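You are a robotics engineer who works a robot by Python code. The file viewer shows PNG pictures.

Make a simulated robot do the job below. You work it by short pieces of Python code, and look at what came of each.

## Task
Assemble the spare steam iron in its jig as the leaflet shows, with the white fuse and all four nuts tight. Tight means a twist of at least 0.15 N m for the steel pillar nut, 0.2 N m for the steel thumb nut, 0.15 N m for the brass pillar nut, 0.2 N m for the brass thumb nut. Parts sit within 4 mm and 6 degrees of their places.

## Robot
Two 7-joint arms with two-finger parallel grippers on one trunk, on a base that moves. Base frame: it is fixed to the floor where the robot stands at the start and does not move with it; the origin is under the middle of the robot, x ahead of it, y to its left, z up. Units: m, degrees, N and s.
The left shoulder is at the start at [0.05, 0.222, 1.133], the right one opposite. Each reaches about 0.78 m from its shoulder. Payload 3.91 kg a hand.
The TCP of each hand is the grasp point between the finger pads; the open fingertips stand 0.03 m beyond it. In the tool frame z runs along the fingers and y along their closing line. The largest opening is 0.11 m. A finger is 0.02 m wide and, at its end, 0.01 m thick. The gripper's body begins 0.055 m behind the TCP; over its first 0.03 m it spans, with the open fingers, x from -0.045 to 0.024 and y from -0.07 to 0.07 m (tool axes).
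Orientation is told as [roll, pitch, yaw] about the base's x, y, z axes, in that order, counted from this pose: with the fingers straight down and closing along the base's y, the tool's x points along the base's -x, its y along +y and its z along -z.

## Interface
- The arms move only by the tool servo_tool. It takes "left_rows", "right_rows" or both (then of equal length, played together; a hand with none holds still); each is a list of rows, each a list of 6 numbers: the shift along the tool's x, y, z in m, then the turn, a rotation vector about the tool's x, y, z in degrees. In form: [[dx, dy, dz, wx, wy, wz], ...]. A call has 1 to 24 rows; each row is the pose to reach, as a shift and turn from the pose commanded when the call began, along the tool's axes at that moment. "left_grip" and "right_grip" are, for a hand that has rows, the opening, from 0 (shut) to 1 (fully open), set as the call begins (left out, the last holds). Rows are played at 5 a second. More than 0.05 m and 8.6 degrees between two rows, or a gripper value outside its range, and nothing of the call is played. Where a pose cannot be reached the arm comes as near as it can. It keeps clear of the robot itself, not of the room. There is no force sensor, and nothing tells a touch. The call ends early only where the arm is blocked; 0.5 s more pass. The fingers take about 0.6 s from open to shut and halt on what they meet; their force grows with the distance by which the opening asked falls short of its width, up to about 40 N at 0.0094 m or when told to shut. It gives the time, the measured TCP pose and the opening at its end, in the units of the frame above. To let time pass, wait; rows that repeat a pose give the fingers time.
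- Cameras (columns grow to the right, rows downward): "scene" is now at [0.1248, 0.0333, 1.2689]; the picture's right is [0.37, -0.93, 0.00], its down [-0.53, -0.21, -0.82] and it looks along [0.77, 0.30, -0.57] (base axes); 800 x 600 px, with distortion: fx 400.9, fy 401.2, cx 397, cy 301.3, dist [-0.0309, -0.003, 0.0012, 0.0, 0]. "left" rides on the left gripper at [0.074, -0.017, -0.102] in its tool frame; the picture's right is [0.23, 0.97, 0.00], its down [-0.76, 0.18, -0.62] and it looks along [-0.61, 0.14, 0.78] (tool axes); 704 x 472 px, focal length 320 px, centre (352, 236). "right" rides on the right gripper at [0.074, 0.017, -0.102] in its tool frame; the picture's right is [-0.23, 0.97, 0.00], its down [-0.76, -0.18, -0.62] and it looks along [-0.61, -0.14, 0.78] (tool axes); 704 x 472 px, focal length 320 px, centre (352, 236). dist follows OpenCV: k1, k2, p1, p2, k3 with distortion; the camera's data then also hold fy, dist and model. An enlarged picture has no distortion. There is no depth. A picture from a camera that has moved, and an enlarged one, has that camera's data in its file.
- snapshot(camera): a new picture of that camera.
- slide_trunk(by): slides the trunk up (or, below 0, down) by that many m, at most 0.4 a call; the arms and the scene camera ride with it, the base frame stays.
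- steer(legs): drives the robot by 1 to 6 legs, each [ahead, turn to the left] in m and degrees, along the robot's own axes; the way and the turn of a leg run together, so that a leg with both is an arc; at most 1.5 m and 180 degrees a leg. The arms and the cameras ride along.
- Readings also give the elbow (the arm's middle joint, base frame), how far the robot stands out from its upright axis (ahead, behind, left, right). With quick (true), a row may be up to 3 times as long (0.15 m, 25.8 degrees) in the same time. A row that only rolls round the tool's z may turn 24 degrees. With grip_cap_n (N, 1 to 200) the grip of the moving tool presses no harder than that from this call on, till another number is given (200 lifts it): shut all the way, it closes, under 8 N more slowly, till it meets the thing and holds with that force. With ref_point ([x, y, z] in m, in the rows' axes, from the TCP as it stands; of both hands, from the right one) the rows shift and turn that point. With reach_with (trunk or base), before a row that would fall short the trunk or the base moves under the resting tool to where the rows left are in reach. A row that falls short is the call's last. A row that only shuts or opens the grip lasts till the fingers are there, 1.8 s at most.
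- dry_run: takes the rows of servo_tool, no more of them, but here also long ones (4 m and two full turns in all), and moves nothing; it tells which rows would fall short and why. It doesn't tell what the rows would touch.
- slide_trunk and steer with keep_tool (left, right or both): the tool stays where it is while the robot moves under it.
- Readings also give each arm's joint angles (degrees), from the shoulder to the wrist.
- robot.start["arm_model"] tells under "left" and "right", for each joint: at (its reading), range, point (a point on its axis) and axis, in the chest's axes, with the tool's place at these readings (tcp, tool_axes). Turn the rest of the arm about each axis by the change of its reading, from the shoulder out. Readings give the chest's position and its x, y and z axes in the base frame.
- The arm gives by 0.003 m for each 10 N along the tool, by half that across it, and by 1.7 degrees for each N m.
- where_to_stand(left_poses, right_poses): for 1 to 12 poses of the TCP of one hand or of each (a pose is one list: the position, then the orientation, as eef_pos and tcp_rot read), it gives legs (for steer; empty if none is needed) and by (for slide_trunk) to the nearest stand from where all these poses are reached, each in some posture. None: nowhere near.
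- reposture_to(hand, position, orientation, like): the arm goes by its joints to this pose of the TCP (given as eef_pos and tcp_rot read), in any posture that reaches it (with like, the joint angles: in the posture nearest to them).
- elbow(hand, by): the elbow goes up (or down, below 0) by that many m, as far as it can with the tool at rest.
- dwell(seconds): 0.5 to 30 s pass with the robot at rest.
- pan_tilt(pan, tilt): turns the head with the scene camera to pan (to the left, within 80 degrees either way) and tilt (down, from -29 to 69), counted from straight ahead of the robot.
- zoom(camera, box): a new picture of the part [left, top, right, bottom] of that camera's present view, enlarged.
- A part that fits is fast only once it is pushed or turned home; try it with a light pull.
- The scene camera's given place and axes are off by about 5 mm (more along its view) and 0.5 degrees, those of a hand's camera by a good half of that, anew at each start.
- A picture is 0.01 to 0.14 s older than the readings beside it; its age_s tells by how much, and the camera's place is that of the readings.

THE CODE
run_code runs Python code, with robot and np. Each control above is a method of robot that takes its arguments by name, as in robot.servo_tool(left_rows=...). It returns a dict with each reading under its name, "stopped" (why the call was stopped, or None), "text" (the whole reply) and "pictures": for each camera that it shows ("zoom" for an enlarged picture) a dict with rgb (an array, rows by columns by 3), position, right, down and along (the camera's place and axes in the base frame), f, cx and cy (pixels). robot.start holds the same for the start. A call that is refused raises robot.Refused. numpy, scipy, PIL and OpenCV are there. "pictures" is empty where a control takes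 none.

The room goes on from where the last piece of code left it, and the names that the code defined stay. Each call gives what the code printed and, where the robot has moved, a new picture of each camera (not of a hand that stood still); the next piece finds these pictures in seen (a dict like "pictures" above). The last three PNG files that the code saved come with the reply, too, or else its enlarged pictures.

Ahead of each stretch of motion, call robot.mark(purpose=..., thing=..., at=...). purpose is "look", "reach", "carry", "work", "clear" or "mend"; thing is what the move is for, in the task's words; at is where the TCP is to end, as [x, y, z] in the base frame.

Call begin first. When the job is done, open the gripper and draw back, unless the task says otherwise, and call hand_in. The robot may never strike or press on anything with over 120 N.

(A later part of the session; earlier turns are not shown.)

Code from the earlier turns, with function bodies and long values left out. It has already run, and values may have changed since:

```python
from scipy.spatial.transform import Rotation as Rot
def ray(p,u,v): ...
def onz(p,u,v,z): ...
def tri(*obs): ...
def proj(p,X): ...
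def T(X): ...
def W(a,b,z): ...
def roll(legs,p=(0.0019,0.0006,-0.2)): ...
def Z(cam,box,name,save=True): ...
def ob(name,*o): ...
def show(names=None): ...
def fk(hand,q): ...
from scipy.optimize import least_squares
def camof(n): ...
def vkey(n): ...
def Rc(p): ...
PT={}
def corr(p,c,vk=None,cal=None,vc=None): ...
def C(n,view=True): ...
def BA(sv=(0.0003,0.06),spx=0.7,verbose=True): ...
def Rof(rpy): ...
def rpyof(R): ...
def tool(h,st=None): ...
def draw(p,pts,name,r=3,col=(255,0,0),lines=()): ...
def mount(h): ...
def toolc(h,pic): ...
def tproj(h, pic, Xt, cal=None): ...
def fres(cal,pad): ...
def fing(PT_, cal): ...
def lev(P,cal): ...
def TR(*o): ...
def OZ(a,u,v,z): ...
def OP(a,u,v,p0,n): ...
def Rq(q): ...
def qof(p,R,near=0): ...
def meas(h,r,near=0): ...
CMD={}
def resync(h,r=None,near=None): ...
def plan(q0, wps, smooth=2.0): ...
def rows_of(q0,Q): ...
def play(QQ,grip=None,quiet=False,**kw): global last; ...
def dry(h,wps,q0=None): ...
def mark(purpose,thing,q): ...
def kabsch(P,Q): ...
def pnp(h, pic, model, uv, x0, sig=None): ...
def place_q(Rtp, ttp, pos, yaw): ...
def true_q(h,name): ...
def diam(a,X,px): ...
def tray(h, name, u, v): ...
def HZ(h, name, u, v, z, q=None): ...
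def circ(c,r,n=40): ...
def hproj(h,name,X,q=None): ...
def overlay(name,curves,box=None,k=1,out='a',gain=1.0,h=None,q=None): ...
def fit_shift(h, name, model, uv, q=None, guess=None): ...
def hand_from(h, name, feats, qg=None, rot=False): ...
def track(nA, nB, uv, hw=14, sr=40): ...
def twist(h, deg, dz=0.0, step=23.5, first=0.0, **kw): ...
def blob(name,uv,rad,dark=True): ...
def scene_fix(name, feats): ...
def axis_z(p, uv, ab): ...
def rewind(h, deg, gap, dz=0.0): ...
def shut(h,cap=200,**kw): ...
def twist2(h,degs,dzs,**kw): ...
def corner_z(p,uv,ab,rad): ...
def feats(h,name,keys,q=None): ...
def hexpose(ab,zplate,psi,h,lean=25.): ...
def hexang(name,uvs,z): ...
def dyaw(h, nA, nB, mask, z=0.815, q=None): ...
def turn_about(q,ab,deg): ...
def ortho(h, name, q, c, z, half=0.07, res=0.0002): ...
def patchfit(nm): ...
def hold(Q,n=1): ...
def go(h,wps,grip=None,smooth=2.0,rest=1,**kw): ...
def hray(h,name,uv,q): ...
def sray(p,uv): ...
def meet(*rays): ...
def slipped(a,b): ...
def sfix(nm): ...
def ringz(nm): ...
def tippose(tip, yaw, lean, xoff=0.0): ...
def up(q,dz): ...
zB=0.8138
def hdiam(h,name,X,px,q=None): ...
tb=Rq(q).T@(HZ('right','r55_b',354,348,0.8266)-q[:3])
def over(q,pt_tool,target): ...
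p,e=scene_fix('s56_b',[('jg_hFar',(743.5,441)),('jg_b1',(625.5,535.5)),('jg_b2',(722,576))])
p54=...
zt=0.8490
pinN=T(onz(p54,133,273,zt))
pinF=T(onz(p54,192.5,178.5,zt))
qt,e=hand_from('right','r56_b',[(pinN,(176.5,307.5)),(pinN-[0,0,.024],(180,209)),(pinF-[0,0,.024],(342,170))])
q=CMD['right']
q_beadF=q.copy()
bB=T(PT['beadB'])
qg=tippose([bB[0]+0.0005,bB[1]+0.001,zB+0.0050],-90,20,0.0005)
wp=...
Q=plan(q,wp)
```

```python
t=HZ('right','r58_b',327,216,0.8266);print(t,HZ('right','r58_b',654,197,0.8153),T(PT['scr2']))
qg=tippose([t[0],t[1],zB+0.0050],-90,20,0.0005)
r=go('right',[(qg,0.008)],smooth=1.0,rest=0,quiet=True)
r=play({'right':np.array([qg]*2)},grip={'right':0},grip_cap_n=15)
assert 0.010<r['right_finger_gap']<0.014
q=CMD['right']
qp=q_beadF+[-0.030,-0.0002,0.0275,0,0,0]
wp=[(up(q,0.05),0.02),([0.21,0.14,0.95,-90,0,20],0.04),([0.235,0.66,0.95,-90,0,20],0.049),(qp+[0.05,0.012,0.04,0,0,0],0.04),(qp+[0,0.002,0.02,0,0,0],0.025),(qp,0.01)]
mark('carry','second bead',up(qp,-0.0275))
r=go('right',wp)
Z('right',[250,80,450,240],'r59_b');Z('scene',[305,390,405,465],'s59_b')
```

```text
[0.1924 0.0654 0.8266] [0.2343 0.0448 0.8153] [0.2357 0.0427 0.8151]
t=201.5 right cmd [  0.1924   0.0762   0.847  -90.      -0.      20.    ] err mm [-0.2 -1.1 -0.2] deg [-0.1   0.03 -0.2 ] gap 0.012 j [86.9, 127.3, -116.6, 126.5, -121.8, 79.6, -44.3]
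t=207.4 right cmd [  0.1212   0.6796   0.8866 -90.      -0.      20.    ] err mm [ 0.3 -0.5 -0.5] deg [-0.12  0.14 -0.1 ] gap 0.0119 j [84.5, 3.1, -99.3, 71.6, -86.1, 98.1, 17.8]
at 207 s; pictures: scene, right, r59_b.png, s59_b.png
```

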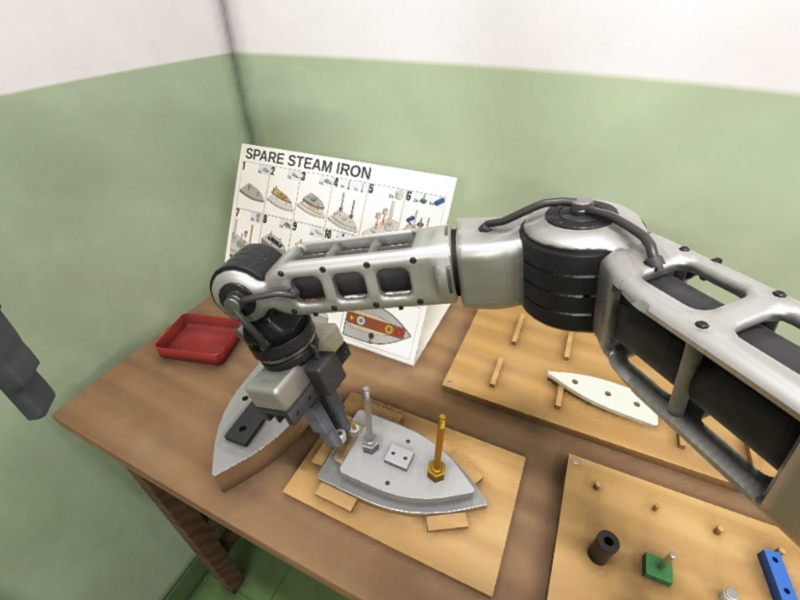

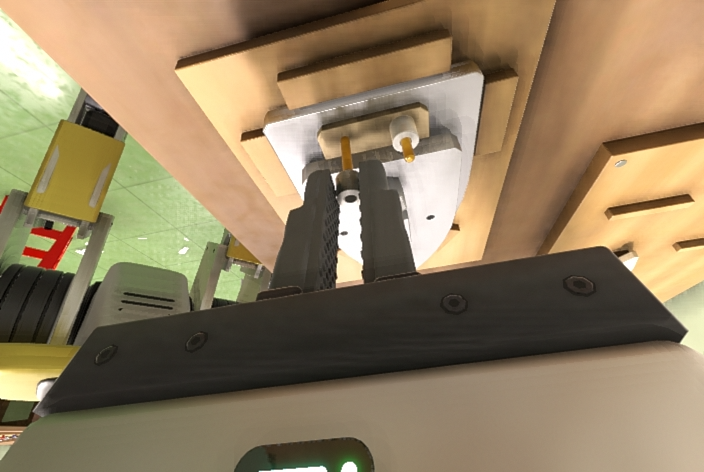

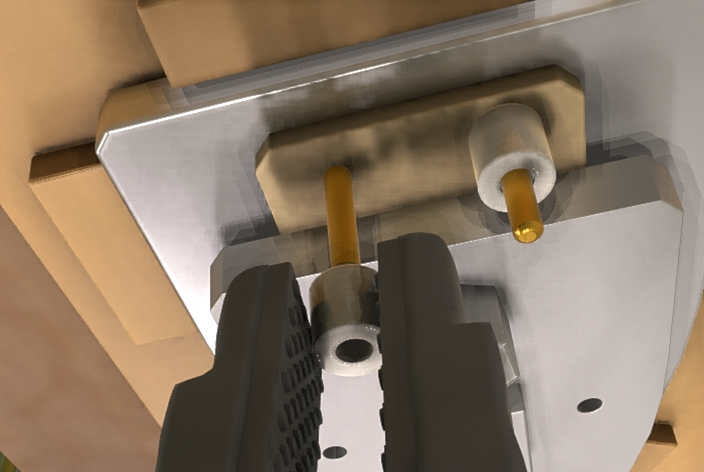

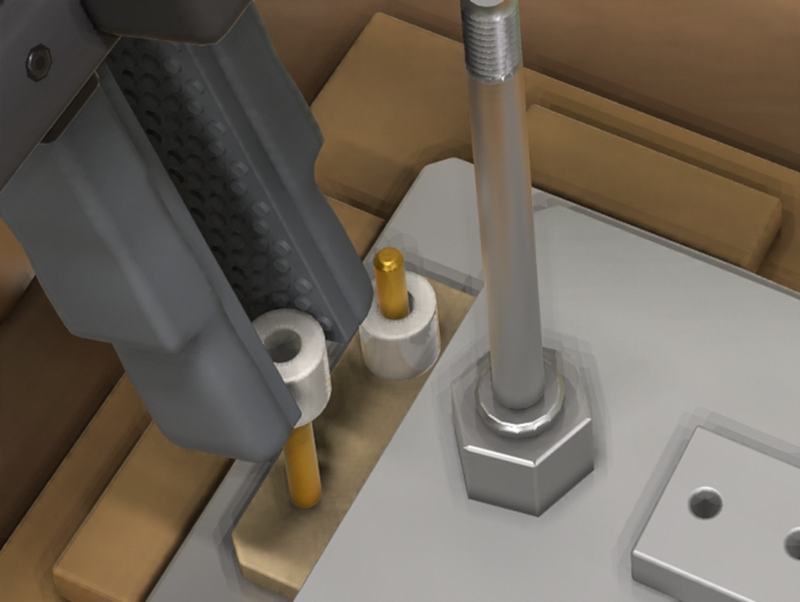

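```python
PT['pinF']=W(*pinF);PT['pinN']=W(*pinN)
p,e=scene_fix('s59_b',[('pinF',(388.5,257)),('jg_b1',(705.5,502.5))]);print(e,T(onz(p,305.5,497,0.825)))
qt,e=hand_from('right','r59_b',[(pinF,(528,234)),(pinN-[0,0,.024],(338,176)),('jg_hFar',(589.5,405.5)),('jg_hNear',(334.5,453))]);print(qt,e,qt-CMD['right'])
X,e=meet(sray(p,(283,345)),hray('right','r59_b',(352.5,349.5),qt));print(X,e,pinN)
d=pinN[:2]-[0.0002,0.0002]-X[:2];print(d);assert np.abs(d).max()<0.003
q=CMD['right'].copy();q[:2]+=d*0.85;dz=X[2]-0.012-0.8250-0.0005
r=go('right',[(up(q,-0.002),0.003),(up(q,-0.009),0.004),(up(q,-dz),0.008)],smooth=1.0)
Z('right',[250,80,450,240],'r60_b');Z('scene',[305,400,405,475],'s60_b')
```

```text
0.6985645705690331 [0.1196 0.668  0.825 ]
[  0.1202   0.6814   0.887  -90.4035  -0.      20.    ] 1.2541406891734823 [-0.0011  0.0017  0.0004 -0.4035  0.      0.    ]
[0.1201 0.6684 0.8652] 0.0002 [0.1202 0.6681 0.849 ]
[-0.0001 -0.0006]
t=208.9 right cmd [  0.1211   0.6792   0.8589 -90.      -0.      20.    ] err mm [-0.3 -0.8 -1.3] deg [-0.12  0.14 -0.1 ] gap 0.0119 j [81.8, 2.3, -101.0, 69.6, -87.9, 95.6, 16.9]
at 209 s; pictures: scene, right, r60_b.png, s60_b.png
```

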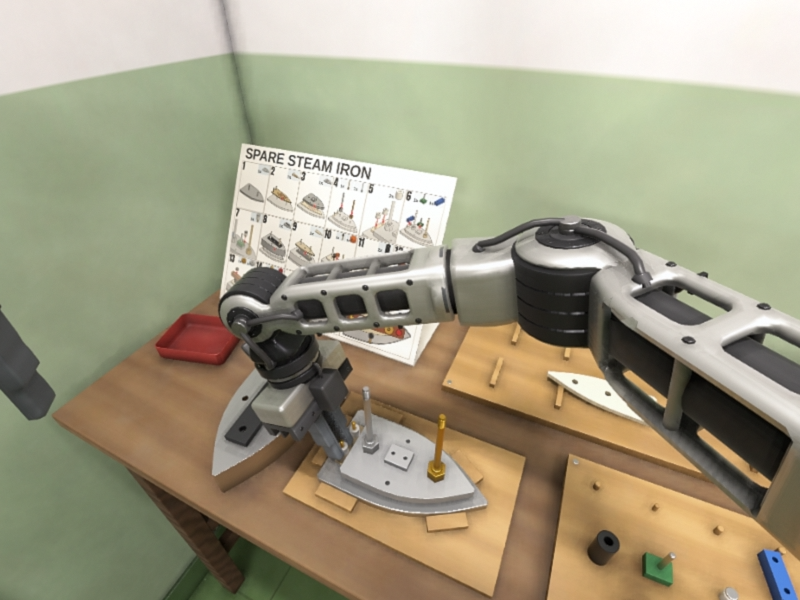

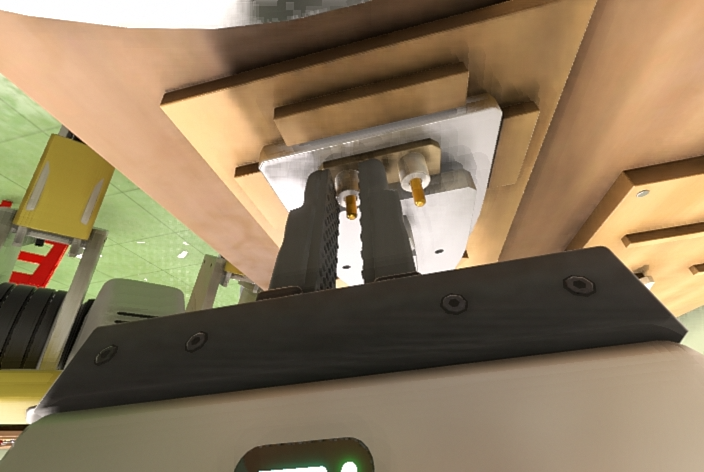

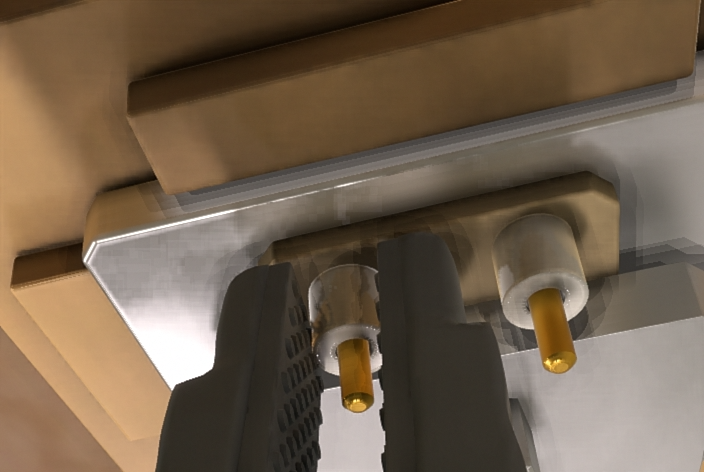

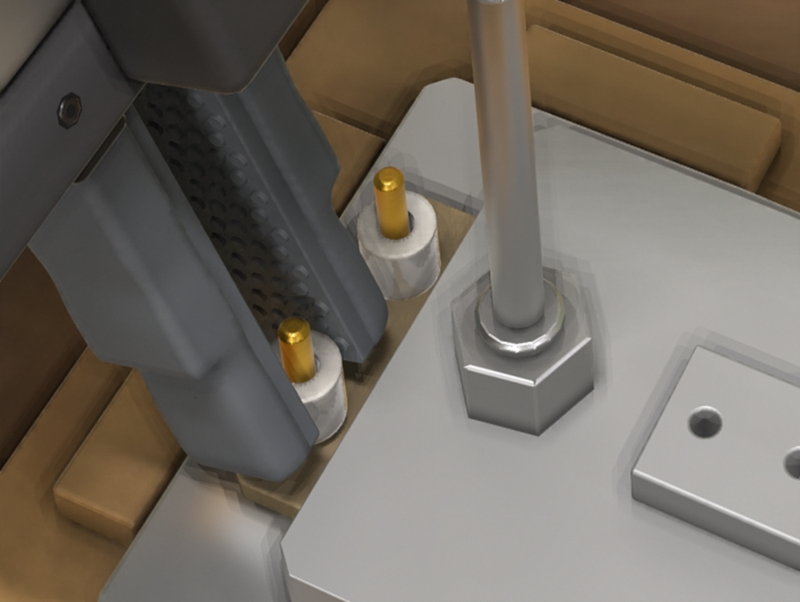

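```python
bF,bN=T(PT['blueF']),T(PT['blueN']);print(bF,bN)
ex=(bF-bN);ex[2]=0;ex/=np.linalg.norm(ex);ey=np.cross([0,0,1],ex);cb=(bF+bN)/2
for uv in[(73,237),(131,234),(223,403),(161,407)]:
    x=OZ('s_b1b',*uv,cb[2])-cb;print(round(x@ex,4),round(x@ey,4))
pg,e=TR(('s_b1b',135,223),('r_b1b',541,340));print('peg',pg,(pg-cb)@ex,(pg-cb)@ey)
Z('scene',[395,172,450,242],'lf7');Z('scene',[218,198,293,263],'lf8');Z('scene',[212,250,302,320],'lf9')
```

```text
[0.1939 0.1902 0.8281] [0.1644 0.1848 0.8281]
0.0241 0.0074
0.0237 -0.0083
-0.0243 -0.0076
-0.024 0.0081
peg [0.2098 0.179  0.8248] 0.028735536009708976 -0.013807008323503152
at 209 s; pictures: lf7.png, lf8.png, lf9.png
```

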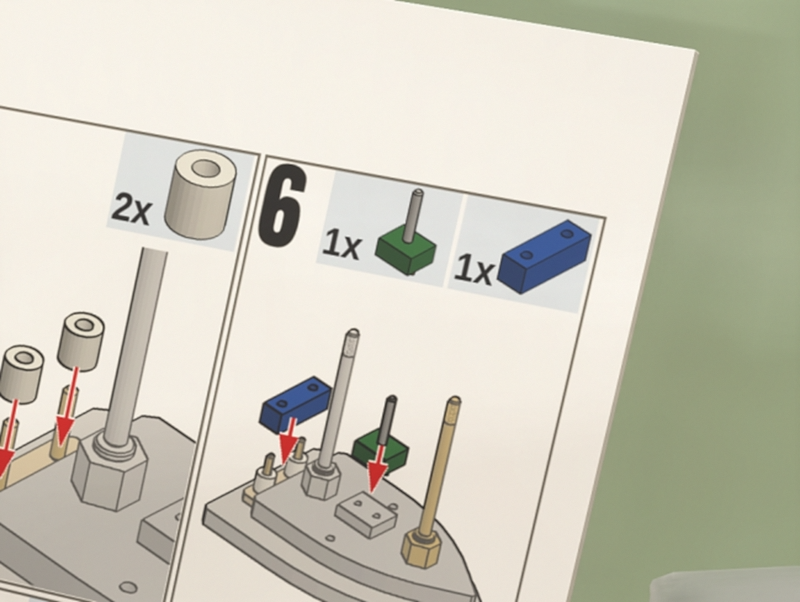

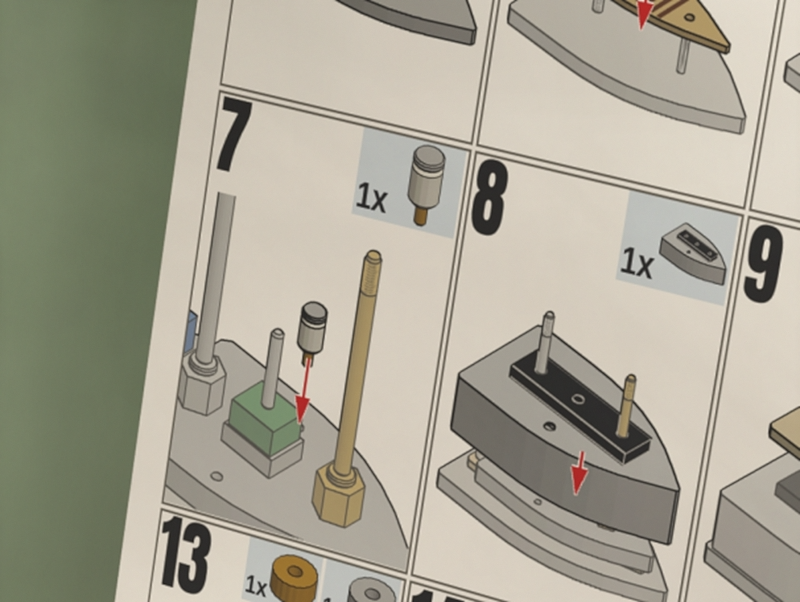

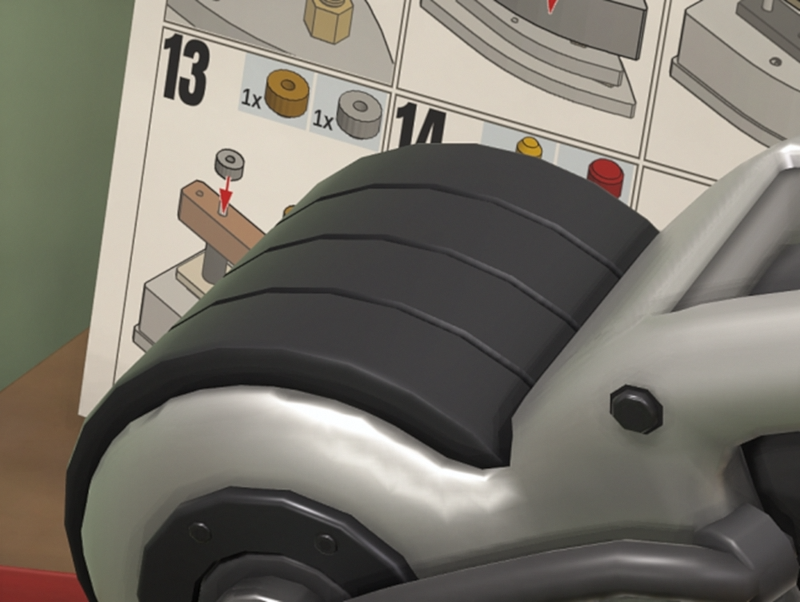

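```python
q=CMD['right'];q_beadN=q.copy()
mark('clear','second bead',up(q,0.05))
play({'right':np.array([q])},grip={'right':0.018},quiet=True)
yb=np.degrees(np.arctan2(ex[1],ex[0]))-90
qg=tippose([cb[0],cb[1]+0.0015,zB+0.0060],yb,20,0.0025)
wp=[(up(q,0.04),0.015),([0.16,0.69,0.945,-90,0,20],0.035),([0.235,0.64,0.96,-90,0,20],0.045),([0.225,0.33,0.955,-85,-2,20],0.049),(up(qg,0.06),0.045),(up(qg,0.018),0.025)]
dry('right',wp+[(qg,0.02)])
Q=plan(q,wp);play({'right':Q[:4]},quiet=True)
mark('reach','blue terminal block',qg)
r=play({'right':hold(Q[4:])},grip={'right':0.058})
Z('right',[260,100,450,230],'r61_b');Z('scene',[305,400,405,475],'s61_b')
```

```text
21 rows; every row is in reach
t=214.3 right cmd [  0.1768   0.2015   0.866  -79.7593  -3.5557  19.6814] err mm [-2.  -1.6 -0.6] deg [-0.38  0.32  0.06] gap 0.0578 j [90.8, 109.0, -119.6, 141.6, -121.7, 91.0, -23.9]
at 214 s; pictures: scene, right, r61_b.png, s61_b.png
```

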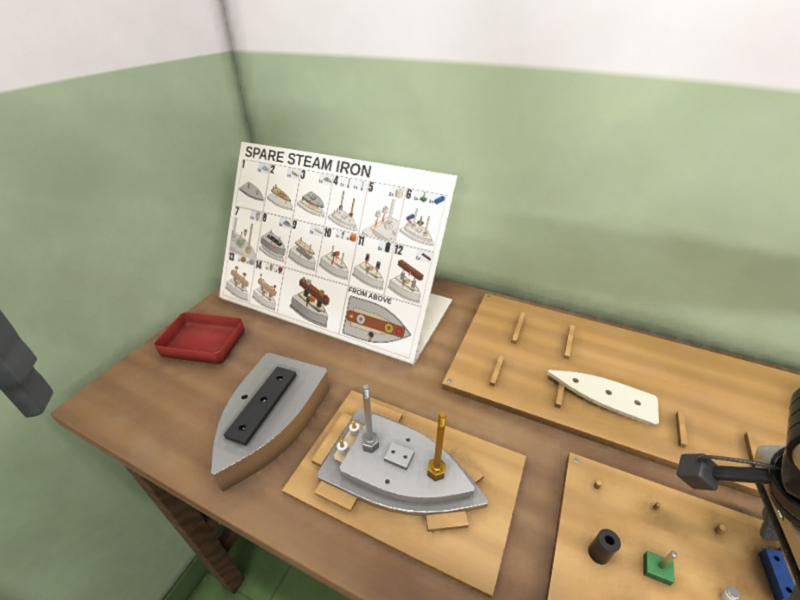

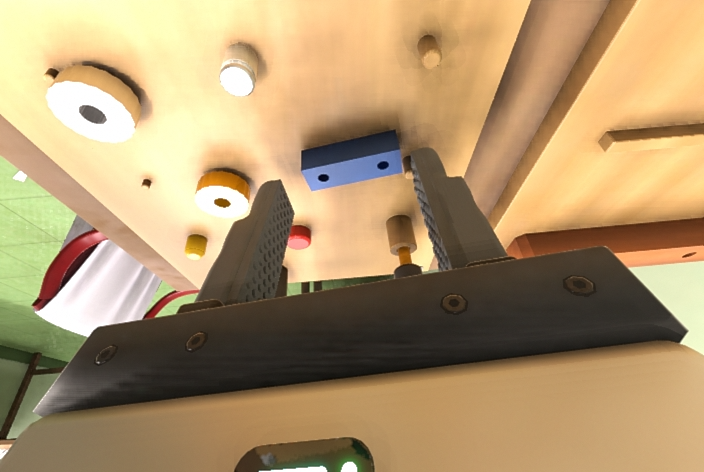

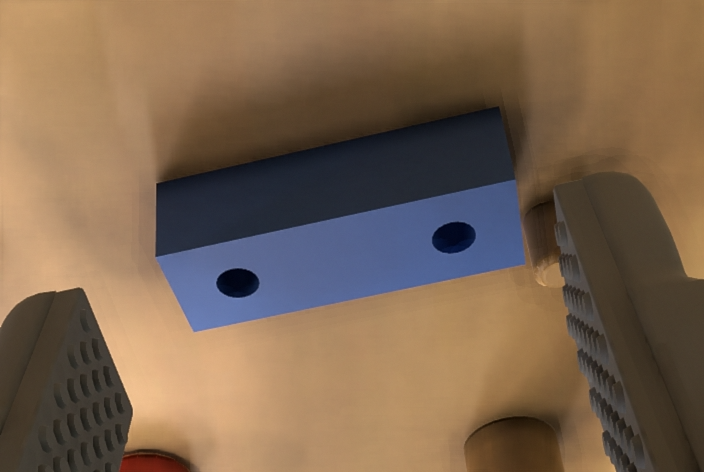

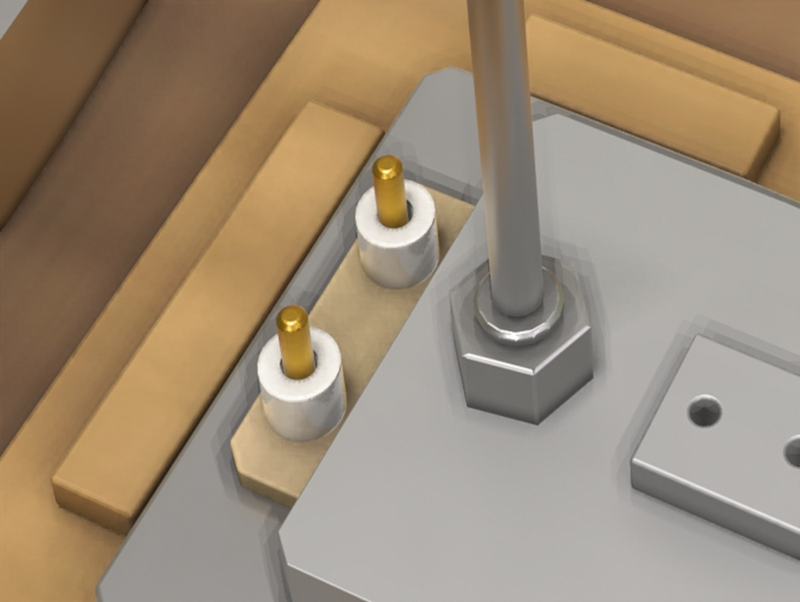

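```python
# block frame: x along its length (away from me), y to the left, origin at the middle of its top
BM=np.array([[-.024,.008,0],[.024,.008,0],[.024,-.008,0],[-.024,-.008,0],[-.015,0,0],[.015,0,0],[-.024,.008,-.014],[.024,.008,-.014]])
def fit4(h,name,M,uv,x0,q=None):
    # place and yaw of an upright part in commanded coordinates
    def res(x):
        R=Rot.from_euler('z',x[3]*100,degrees=True).as_matrix();return np.concatenate([hproj(h,name,R@m+x[:3],q)-u for m,u in zip(M,uv)])
    s=least_squares(res,np.array([*x0[:3],x0[3]/100]),x_scale=1e-3);return s.x*[1,1,1,100],np.abs(s.fun).max()
uv=np.array([(156,256),(515,180),(524,264),(194,331),(237.5,283),(454,237.5),(156,184),(499,107)])
x,e=fit4('right','r61_b',BM,uv,[*cb,10]);print(x,e,[HZ('right','r61_b',*u,0.8285) for u in uv[4:6]],hdiam('right','r61_b',x[:3],43))
c=(HZ('right','r61_b',*uv[4],0.8285)+HZ('right','r61_b',*uv[5],0.8285))/2
qg=tippose([c[0],c[1],zB+0.0062],x[3]-90,20,0.0025)
r=go('right',[(qg,0.008)],smooth=1.0,rest=0,quiet=True)
r=play({'right':np.array([qg]*2)},grip={'right':0},grip_cap_n=25)
Z('right',[260,100,450,230],'r62_b')
```

```text
[ 0.1815  0.1874  0.8264 10.1859] 1.2276568905669478 [array([0.1668, 0.187 , 0.8285]), array([0.196 , 0.1923, 0.8285])] 0.005848342667397917
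t=216.3 right cmd [  0.1791   0.2022   0.8482 -79.8141  -3.5369  19.6848] err mm [-1.7 -1.5 -1.1] deg [ 0.31 -0.11 -0.02] gap 0.0474 j [89.0, 106.4, -122.5, 139.4, -124.4, 87.2, -22.1]
at 216 s; pictures: scene, right, r62_b.png
```

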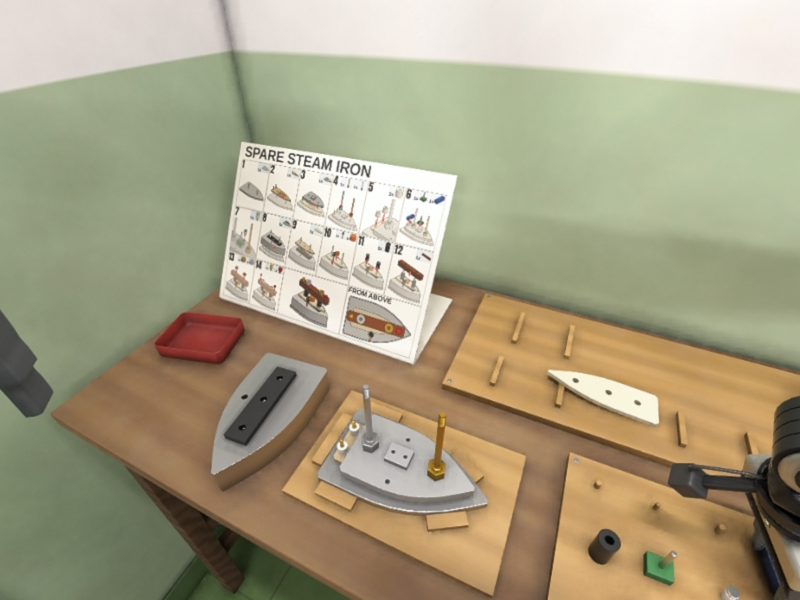

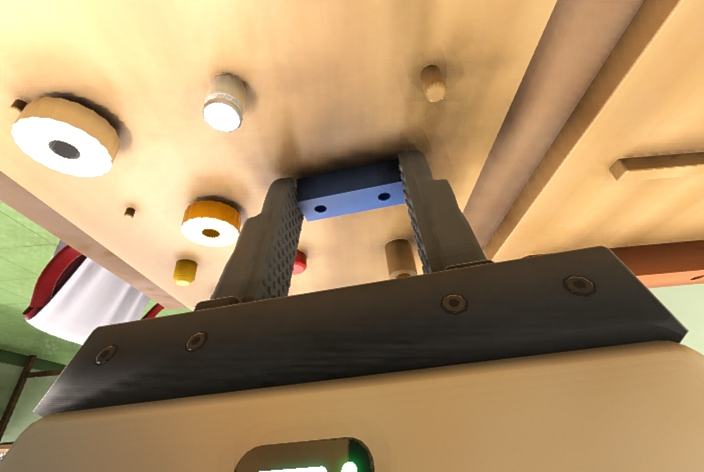

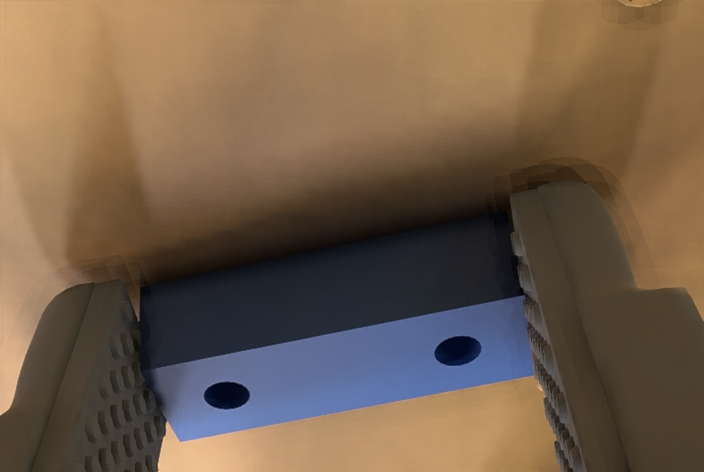

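```python
q=CMD['right'];hs=[HZ('right','r62_b',*u,0.8287) for u in[(226.5,395.5),(457.5,351)]];print(hs,np.linalg.norm(hs[1]-hs[0]))
tb=Rq(q).T@((hs[0]+hs[1])/2-q[:3]);yrel=np.degrees(np.arctan2(*(hs[1]-hs[0])[[1,0]]))-q[3];print(tb,yrel)
ypins=np.degrees(np.arctan2(*(pinF-pinN)[[1,0]]));yy=ypins-yrel
qp=over(tippose([0,0,0],yy,20),tb,(pinN+pinF)/2+[0.001,0,0.014+0.003])
wp=[(up(q,0.035),0.02),([0.22,0.30,0.93,-84,-2,20],0.04),([0.245,0.66,0.955,-90,0,20],0.049),(qp+[0.04,0.012,0.04,0,0,0],0.04),(qp+[0,0.002,0.02,0,0,0],0.025),(qp,0.01)]
mark('carry','blue terminal block',up(qp,-0.015))
r=go('right',wp)
Z('right',[260,100,450,230],'r63_b');Z('scene',[305,390,405,465],'s63_b')
```

```text
[array([0.167 , 0.1867, 0.8287]), array([0.1964, 0.1918, 0.8287])] 0.029818123986101567
[-0.0058  0.0002  0.0228] 89.7598870437026
t=220.6 right cmd [  0.1357   0.6815   0.8855 -89.1536  -0.2955  19.9978] err mm [-0.8 -3.5  0.6] deg [0.04 0.08 0.1 ] gap 0.0474 j [88.9, 2.8, -104.8, 69.8, -80.8, 95.2, 14.2]
at 221 s; pictures: scene, right, r63_b.png, s63_b.png
```

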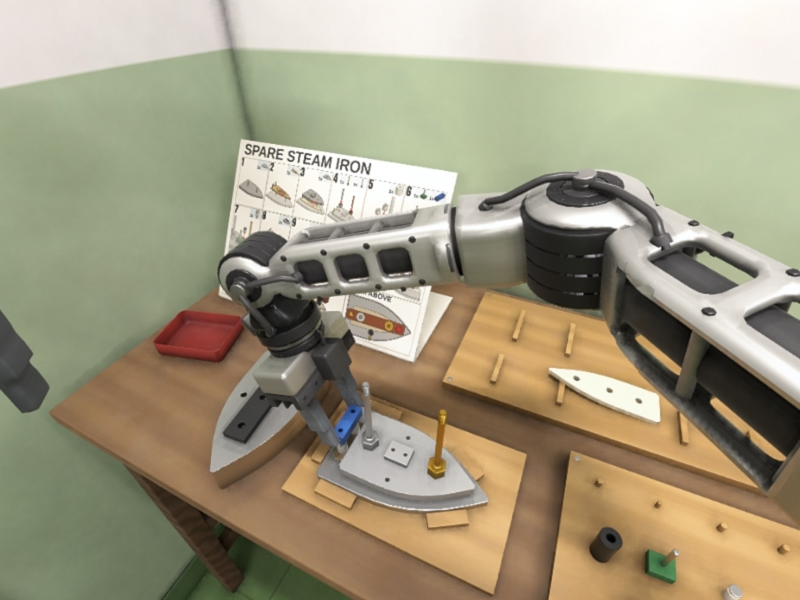

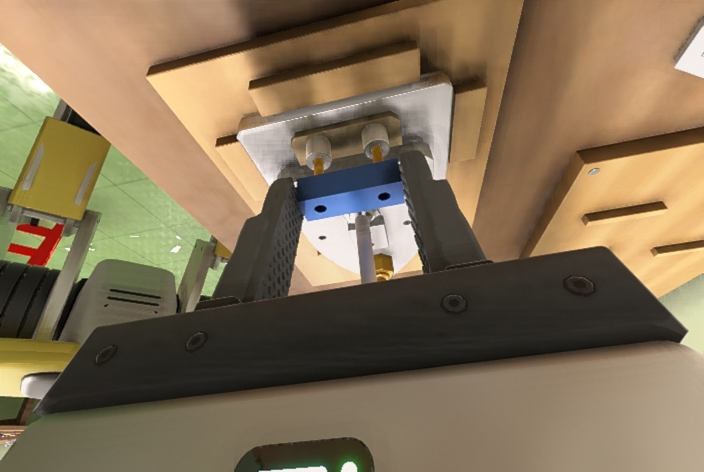

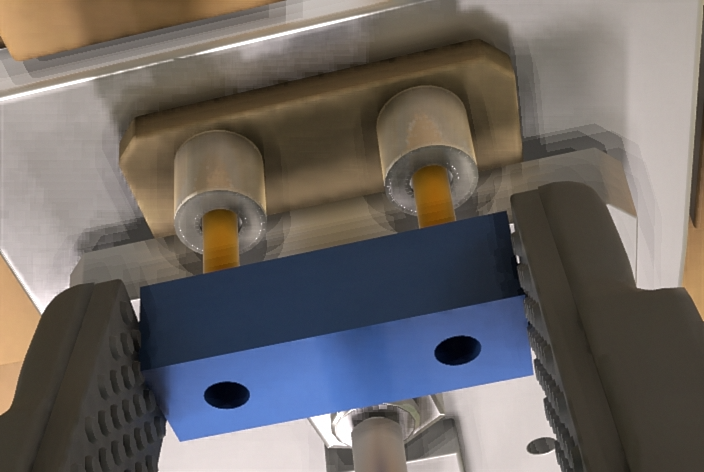

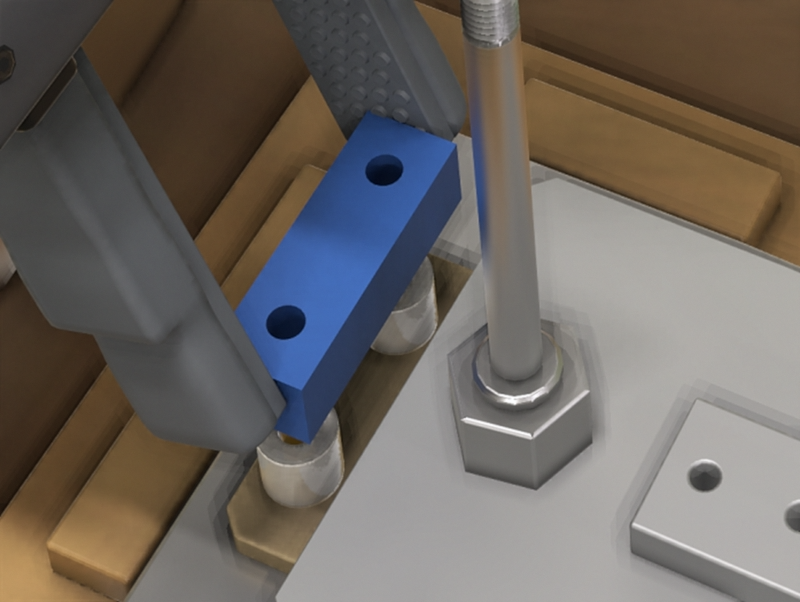

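```python
p61,e=scene_fix('s61_b',[('jg_b1',(705,410.5))]);pN=T(onz(p61,291.5,316,0.849));pF=T(onz(p61,387,164.5,0.849));print(pN,pF)
p,e=scene_fix('s63_b',[('jg_b1',(705,475))])
qt,e=hand_from('right','r63_b',[(pN-[0,0,.012],(220.5,221)),(pF-[0,0,.012],(431.5,177)),('jg_hFar',(543,446))]);print(qt,e,qt-CMD['right'])
hN=meet(sray(p,(286,322)),hray('right','r63_b',(226.5,395.5),qt));hF=meet(sray(p,(384,170)),hray('right','r63_b',(457.5,351),qt));print(hN,hF)
```

```text
[0.1199 0.6681 0.849 ] [0.15   0.6684 0.849 ]
[  0.1341   0.6802   0.886  -89.2346  -0.2955  19.9978] 0.8518468455162065 [-0.0016 -0.0013  0.0005 -0.0811  0.      0.    ]
(array([0.1194, 0.6664, 0.866 ]), 0.0001) (array([0.1494, 0.6667, 0.8661]), 0.0001)
at 221 s; pictures: none, as the robot has not moved
```

```python
q=CMD['right']+[0.0005,0.0015,0,0,0,0]
r=go('right',[(up(q,-0.0015),0.002),(up(q,-0.007),0.003),(up(q,-0.0150),0.005)],smooth=1.0)
Z('right',[260,100,450,230],'r64_b');Z('scene',[305,390,405,465],'s64_b')
```

```text
t=222.2 right cmd [  0.1362   0.683    0.8705 -89.1536  -0.2955  19.9978] err mm [-0.5 -2.3 -0.2] deg [0.04 0.08 0.2 ] gap 0.0474 j [87.3, 2.0, -105.6, 68.1, -81.7, 94.0, 13.4]
at 222 s; pictures: scene, right, r64_b.png, s64_b.png
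```

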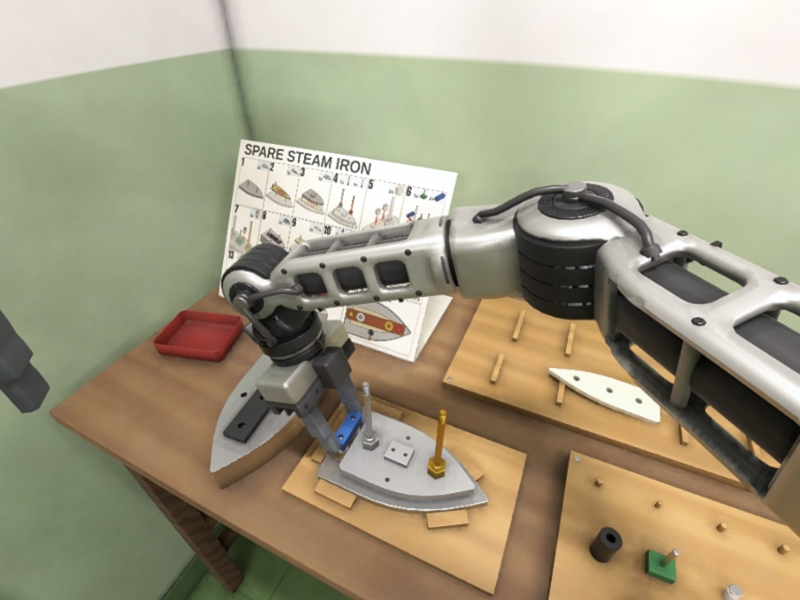

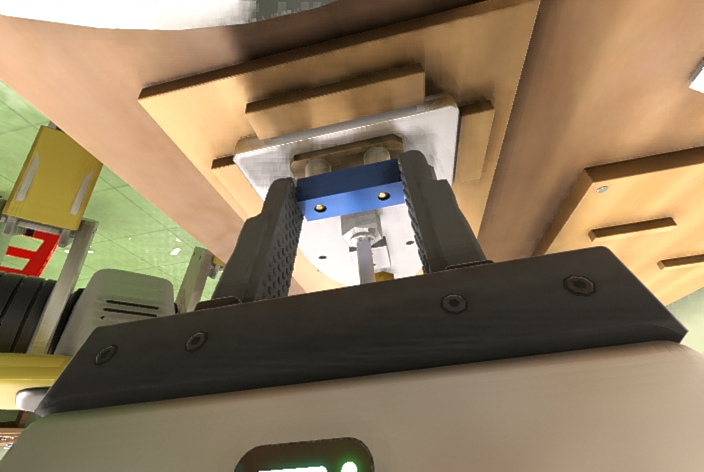

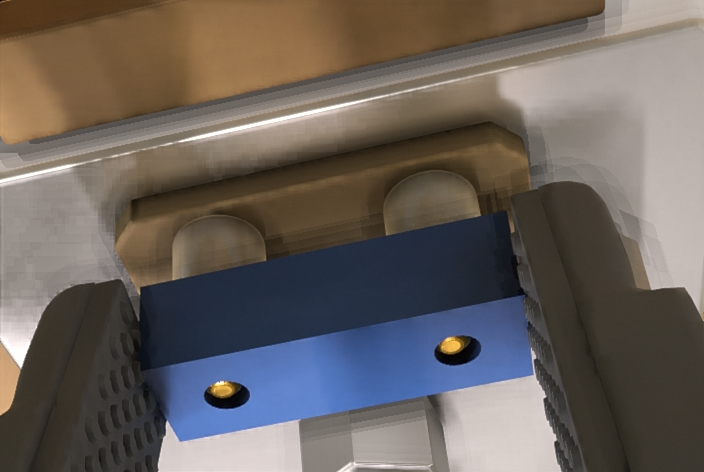

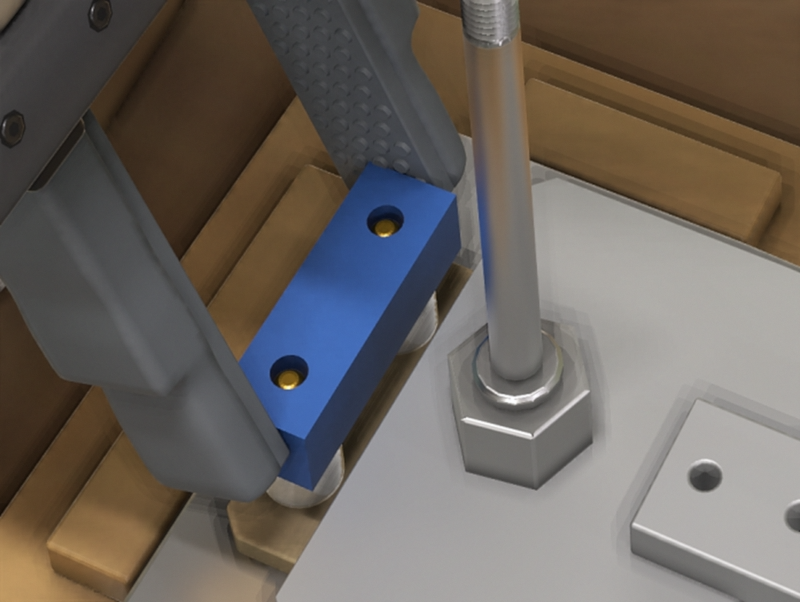

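```python
q=CMD['right']
r=go('right',[(up(q,-0.0035),0.002)],smooth=0.5)
Z('right',[260,100,450,230],'r65_b');Z('scene',[305,390,405,465],'s65_b')
for nm in('s64_b','s65_b'):
    p,e=scene_fix(nm,[('jg_b1',track('s63_b',nm,(705,475),25,40)[0])]);uv=track('s64_b',nm,(455,197),14,30)[0];print(nm,uv,T(onz(p,*uv,0.851)))
```

```text
t=223.1 right cmd [  0.1362   0.683    0.867  -89.1536  -0.2955  19.9978] err mm [-1.1 -2.5  3.5] deg [-0.06  0.12  0.2 ] gap 0.0474 j [87.2, 1.9, -105.6, 67.8, -81.7, 94.1, 13.3]
s64_b [455.0073 197.0111] [0.1587 0.6603 0.851 ]
s65_b [452.862  198.6485] [0.1583 0.6603 0.851 ]
at 223 s; pictures: scene, r65_b.png, s65_b.png
```

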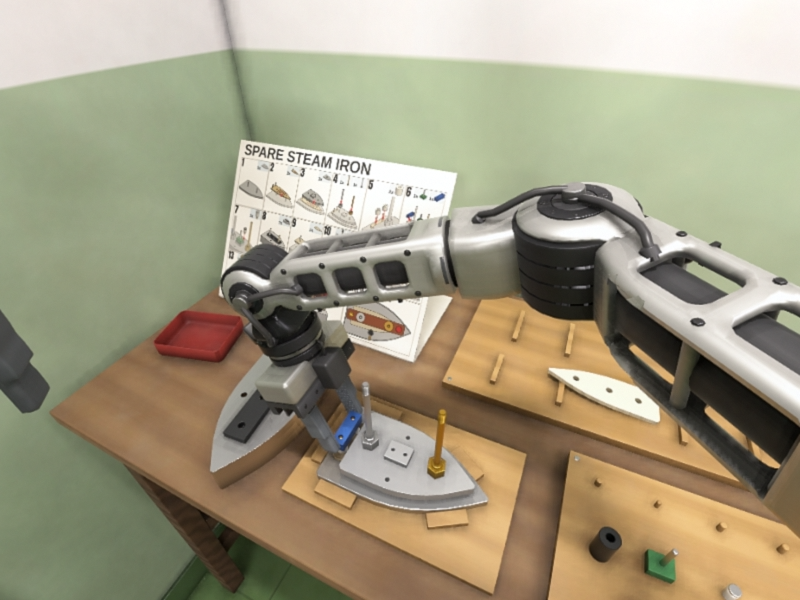

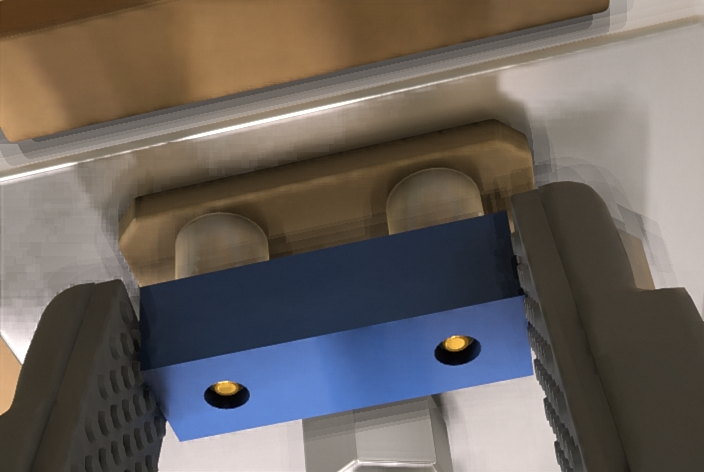

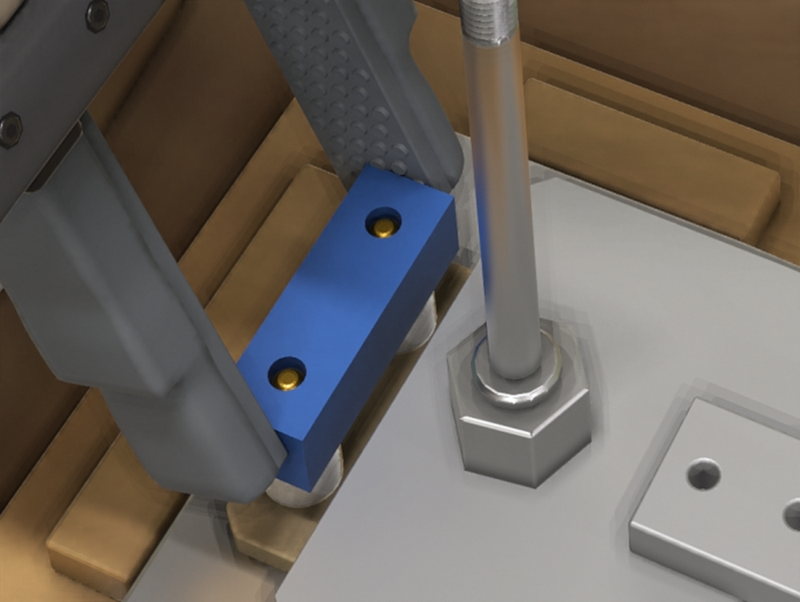

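```python
q=CMD['right']
mark('clear','blue terminal block',[0.16,0.67,1.0])
play({'right':np.array([up(q,0.003)])},quiet=True)
q=CMD['right']
r=go('right',[(up(q,0.001),0.001),(up(q,0.05),0.02),([0.15,0.68,1.01,-80,0,8],0.04)],grip=0.058,rest=0)
robot.mark(purpose='reach',thing='thermostat and the other small parts (turn back toward the boards)',at=[float(v) for v in W(0.23,0.49,1.01)])
r=robot.steer(legs=[[0.0,-26.5]],keep_tool='left');last=r
print(r['text'])
r=robot.pan_tilt(pan=-4,tilt=48);last=r
print(resync('right',near=-106),resync('left',near=38))
```

```text
t=225.9 right cmd [  0.15   0.68   1.01 -80.     0.     8.  ] err mm [ 0.3 -0.9  2.1] deg [ 0.   -0.02  0.12] gap 0.0583 j [100.6, 12.9, -94.2, 81.5, -77.2, 97.5, 7.0]
time: 229.3
left_eef_pos: [0.2313, 0.6474, 1.1069]
left_tcp_rot: [-0.2, -0.2, 55.4]
left_finger_gap: 0.11
left_joint angles: [1.8, 97.5, 33.2, 133.3, 120.7, -108.7, 68.6]
left_elbow: [-0.0363, 0.6957, 1.1929]
right_eef_pos: [0.5996, 0.4905, 1.0111]
right_tcp_rot: [-1.4, -7.8, -81.4]
right_finger_gap: 0.0583
right_joint angles: [100.4, 13.0, -94.0, 81.6, -77.3, 97.4, 7.3]
right_elbow: [0.6597, 0.2321, 1.1938]
trunk travel left (down, up): [-0.386, 0.096]
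robot x, y, heading: [0.2246, 0.2465, 37.4]
stands out: [0.534, 0.293, 0.583, 0.33]
chest position: [0.2252, 0.243, 1.1448]
chest axes: [[0.7947, 0.607, 0.0], [-0.607, 0.7947, -0.0001], [-0.0001, 0.0001, 1.0]]
head pan, tilt: [-14.0, 38.1]
cut short: leg 1
[  0.2111   0.5514   1.0109 -98.3519   2.4978   7.5413] [-0.0958  0.8083  1.1075 38.5226 -0.2818  0.0758]
at 230 s; pictures: scene, right
```

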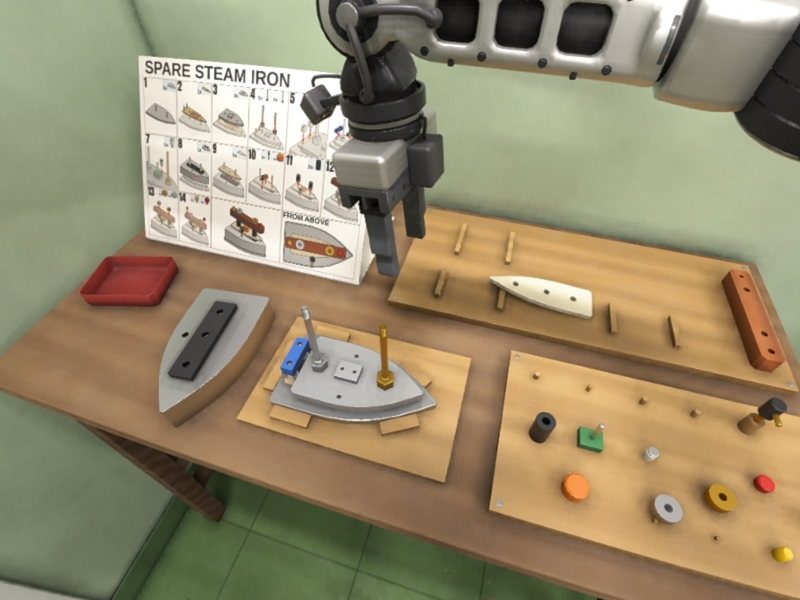

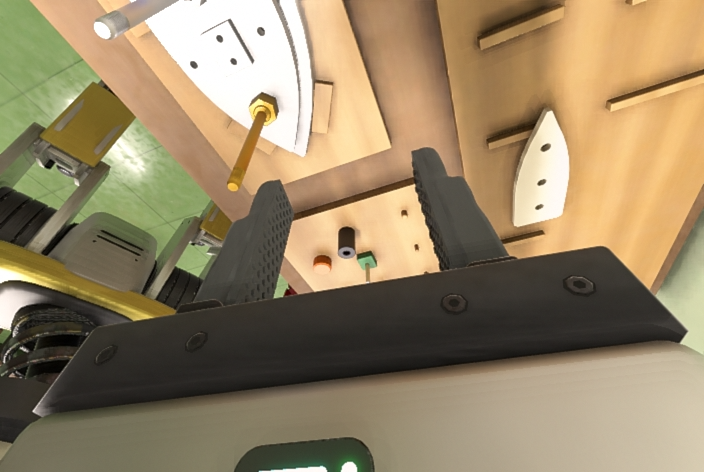

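```python
r=robot.steer(legs=[[0.0,-8.5]]);last=r
r=robot.dwell(seconds=0.5);last=r
print(r['robot x, y, heading'],resync('right',near=-106),resync('left',near=30))
V5={'scene':robot.snapshot(camera='scene')['pictures']['scene']}
p=corr(V5['scene'],'scene');u=proj(p,PT['thermo_top']);print(u)
Z('scene',[u[0]-70,u[1]-35,u[0]+63,u[1]+65],'s66_t');u=proj(p,PT['jg_b1']);Z('scene',[u[0]-70,u[1]-70,u[0]+90,u[1]+50],'s66_jig')
```

```text
[0.2258, 0.2427, 28.8] [   0.2258    0.4864    1.0112 -107.0184    3.6374    7.0899] [-0.0398  0.7852  1.1074 29.9951 -0.2219  0.0666]
[551.1012 401.257 ]
at 232 s; pictures: scene, right, left, s66_t.png, s66_jig.png
```

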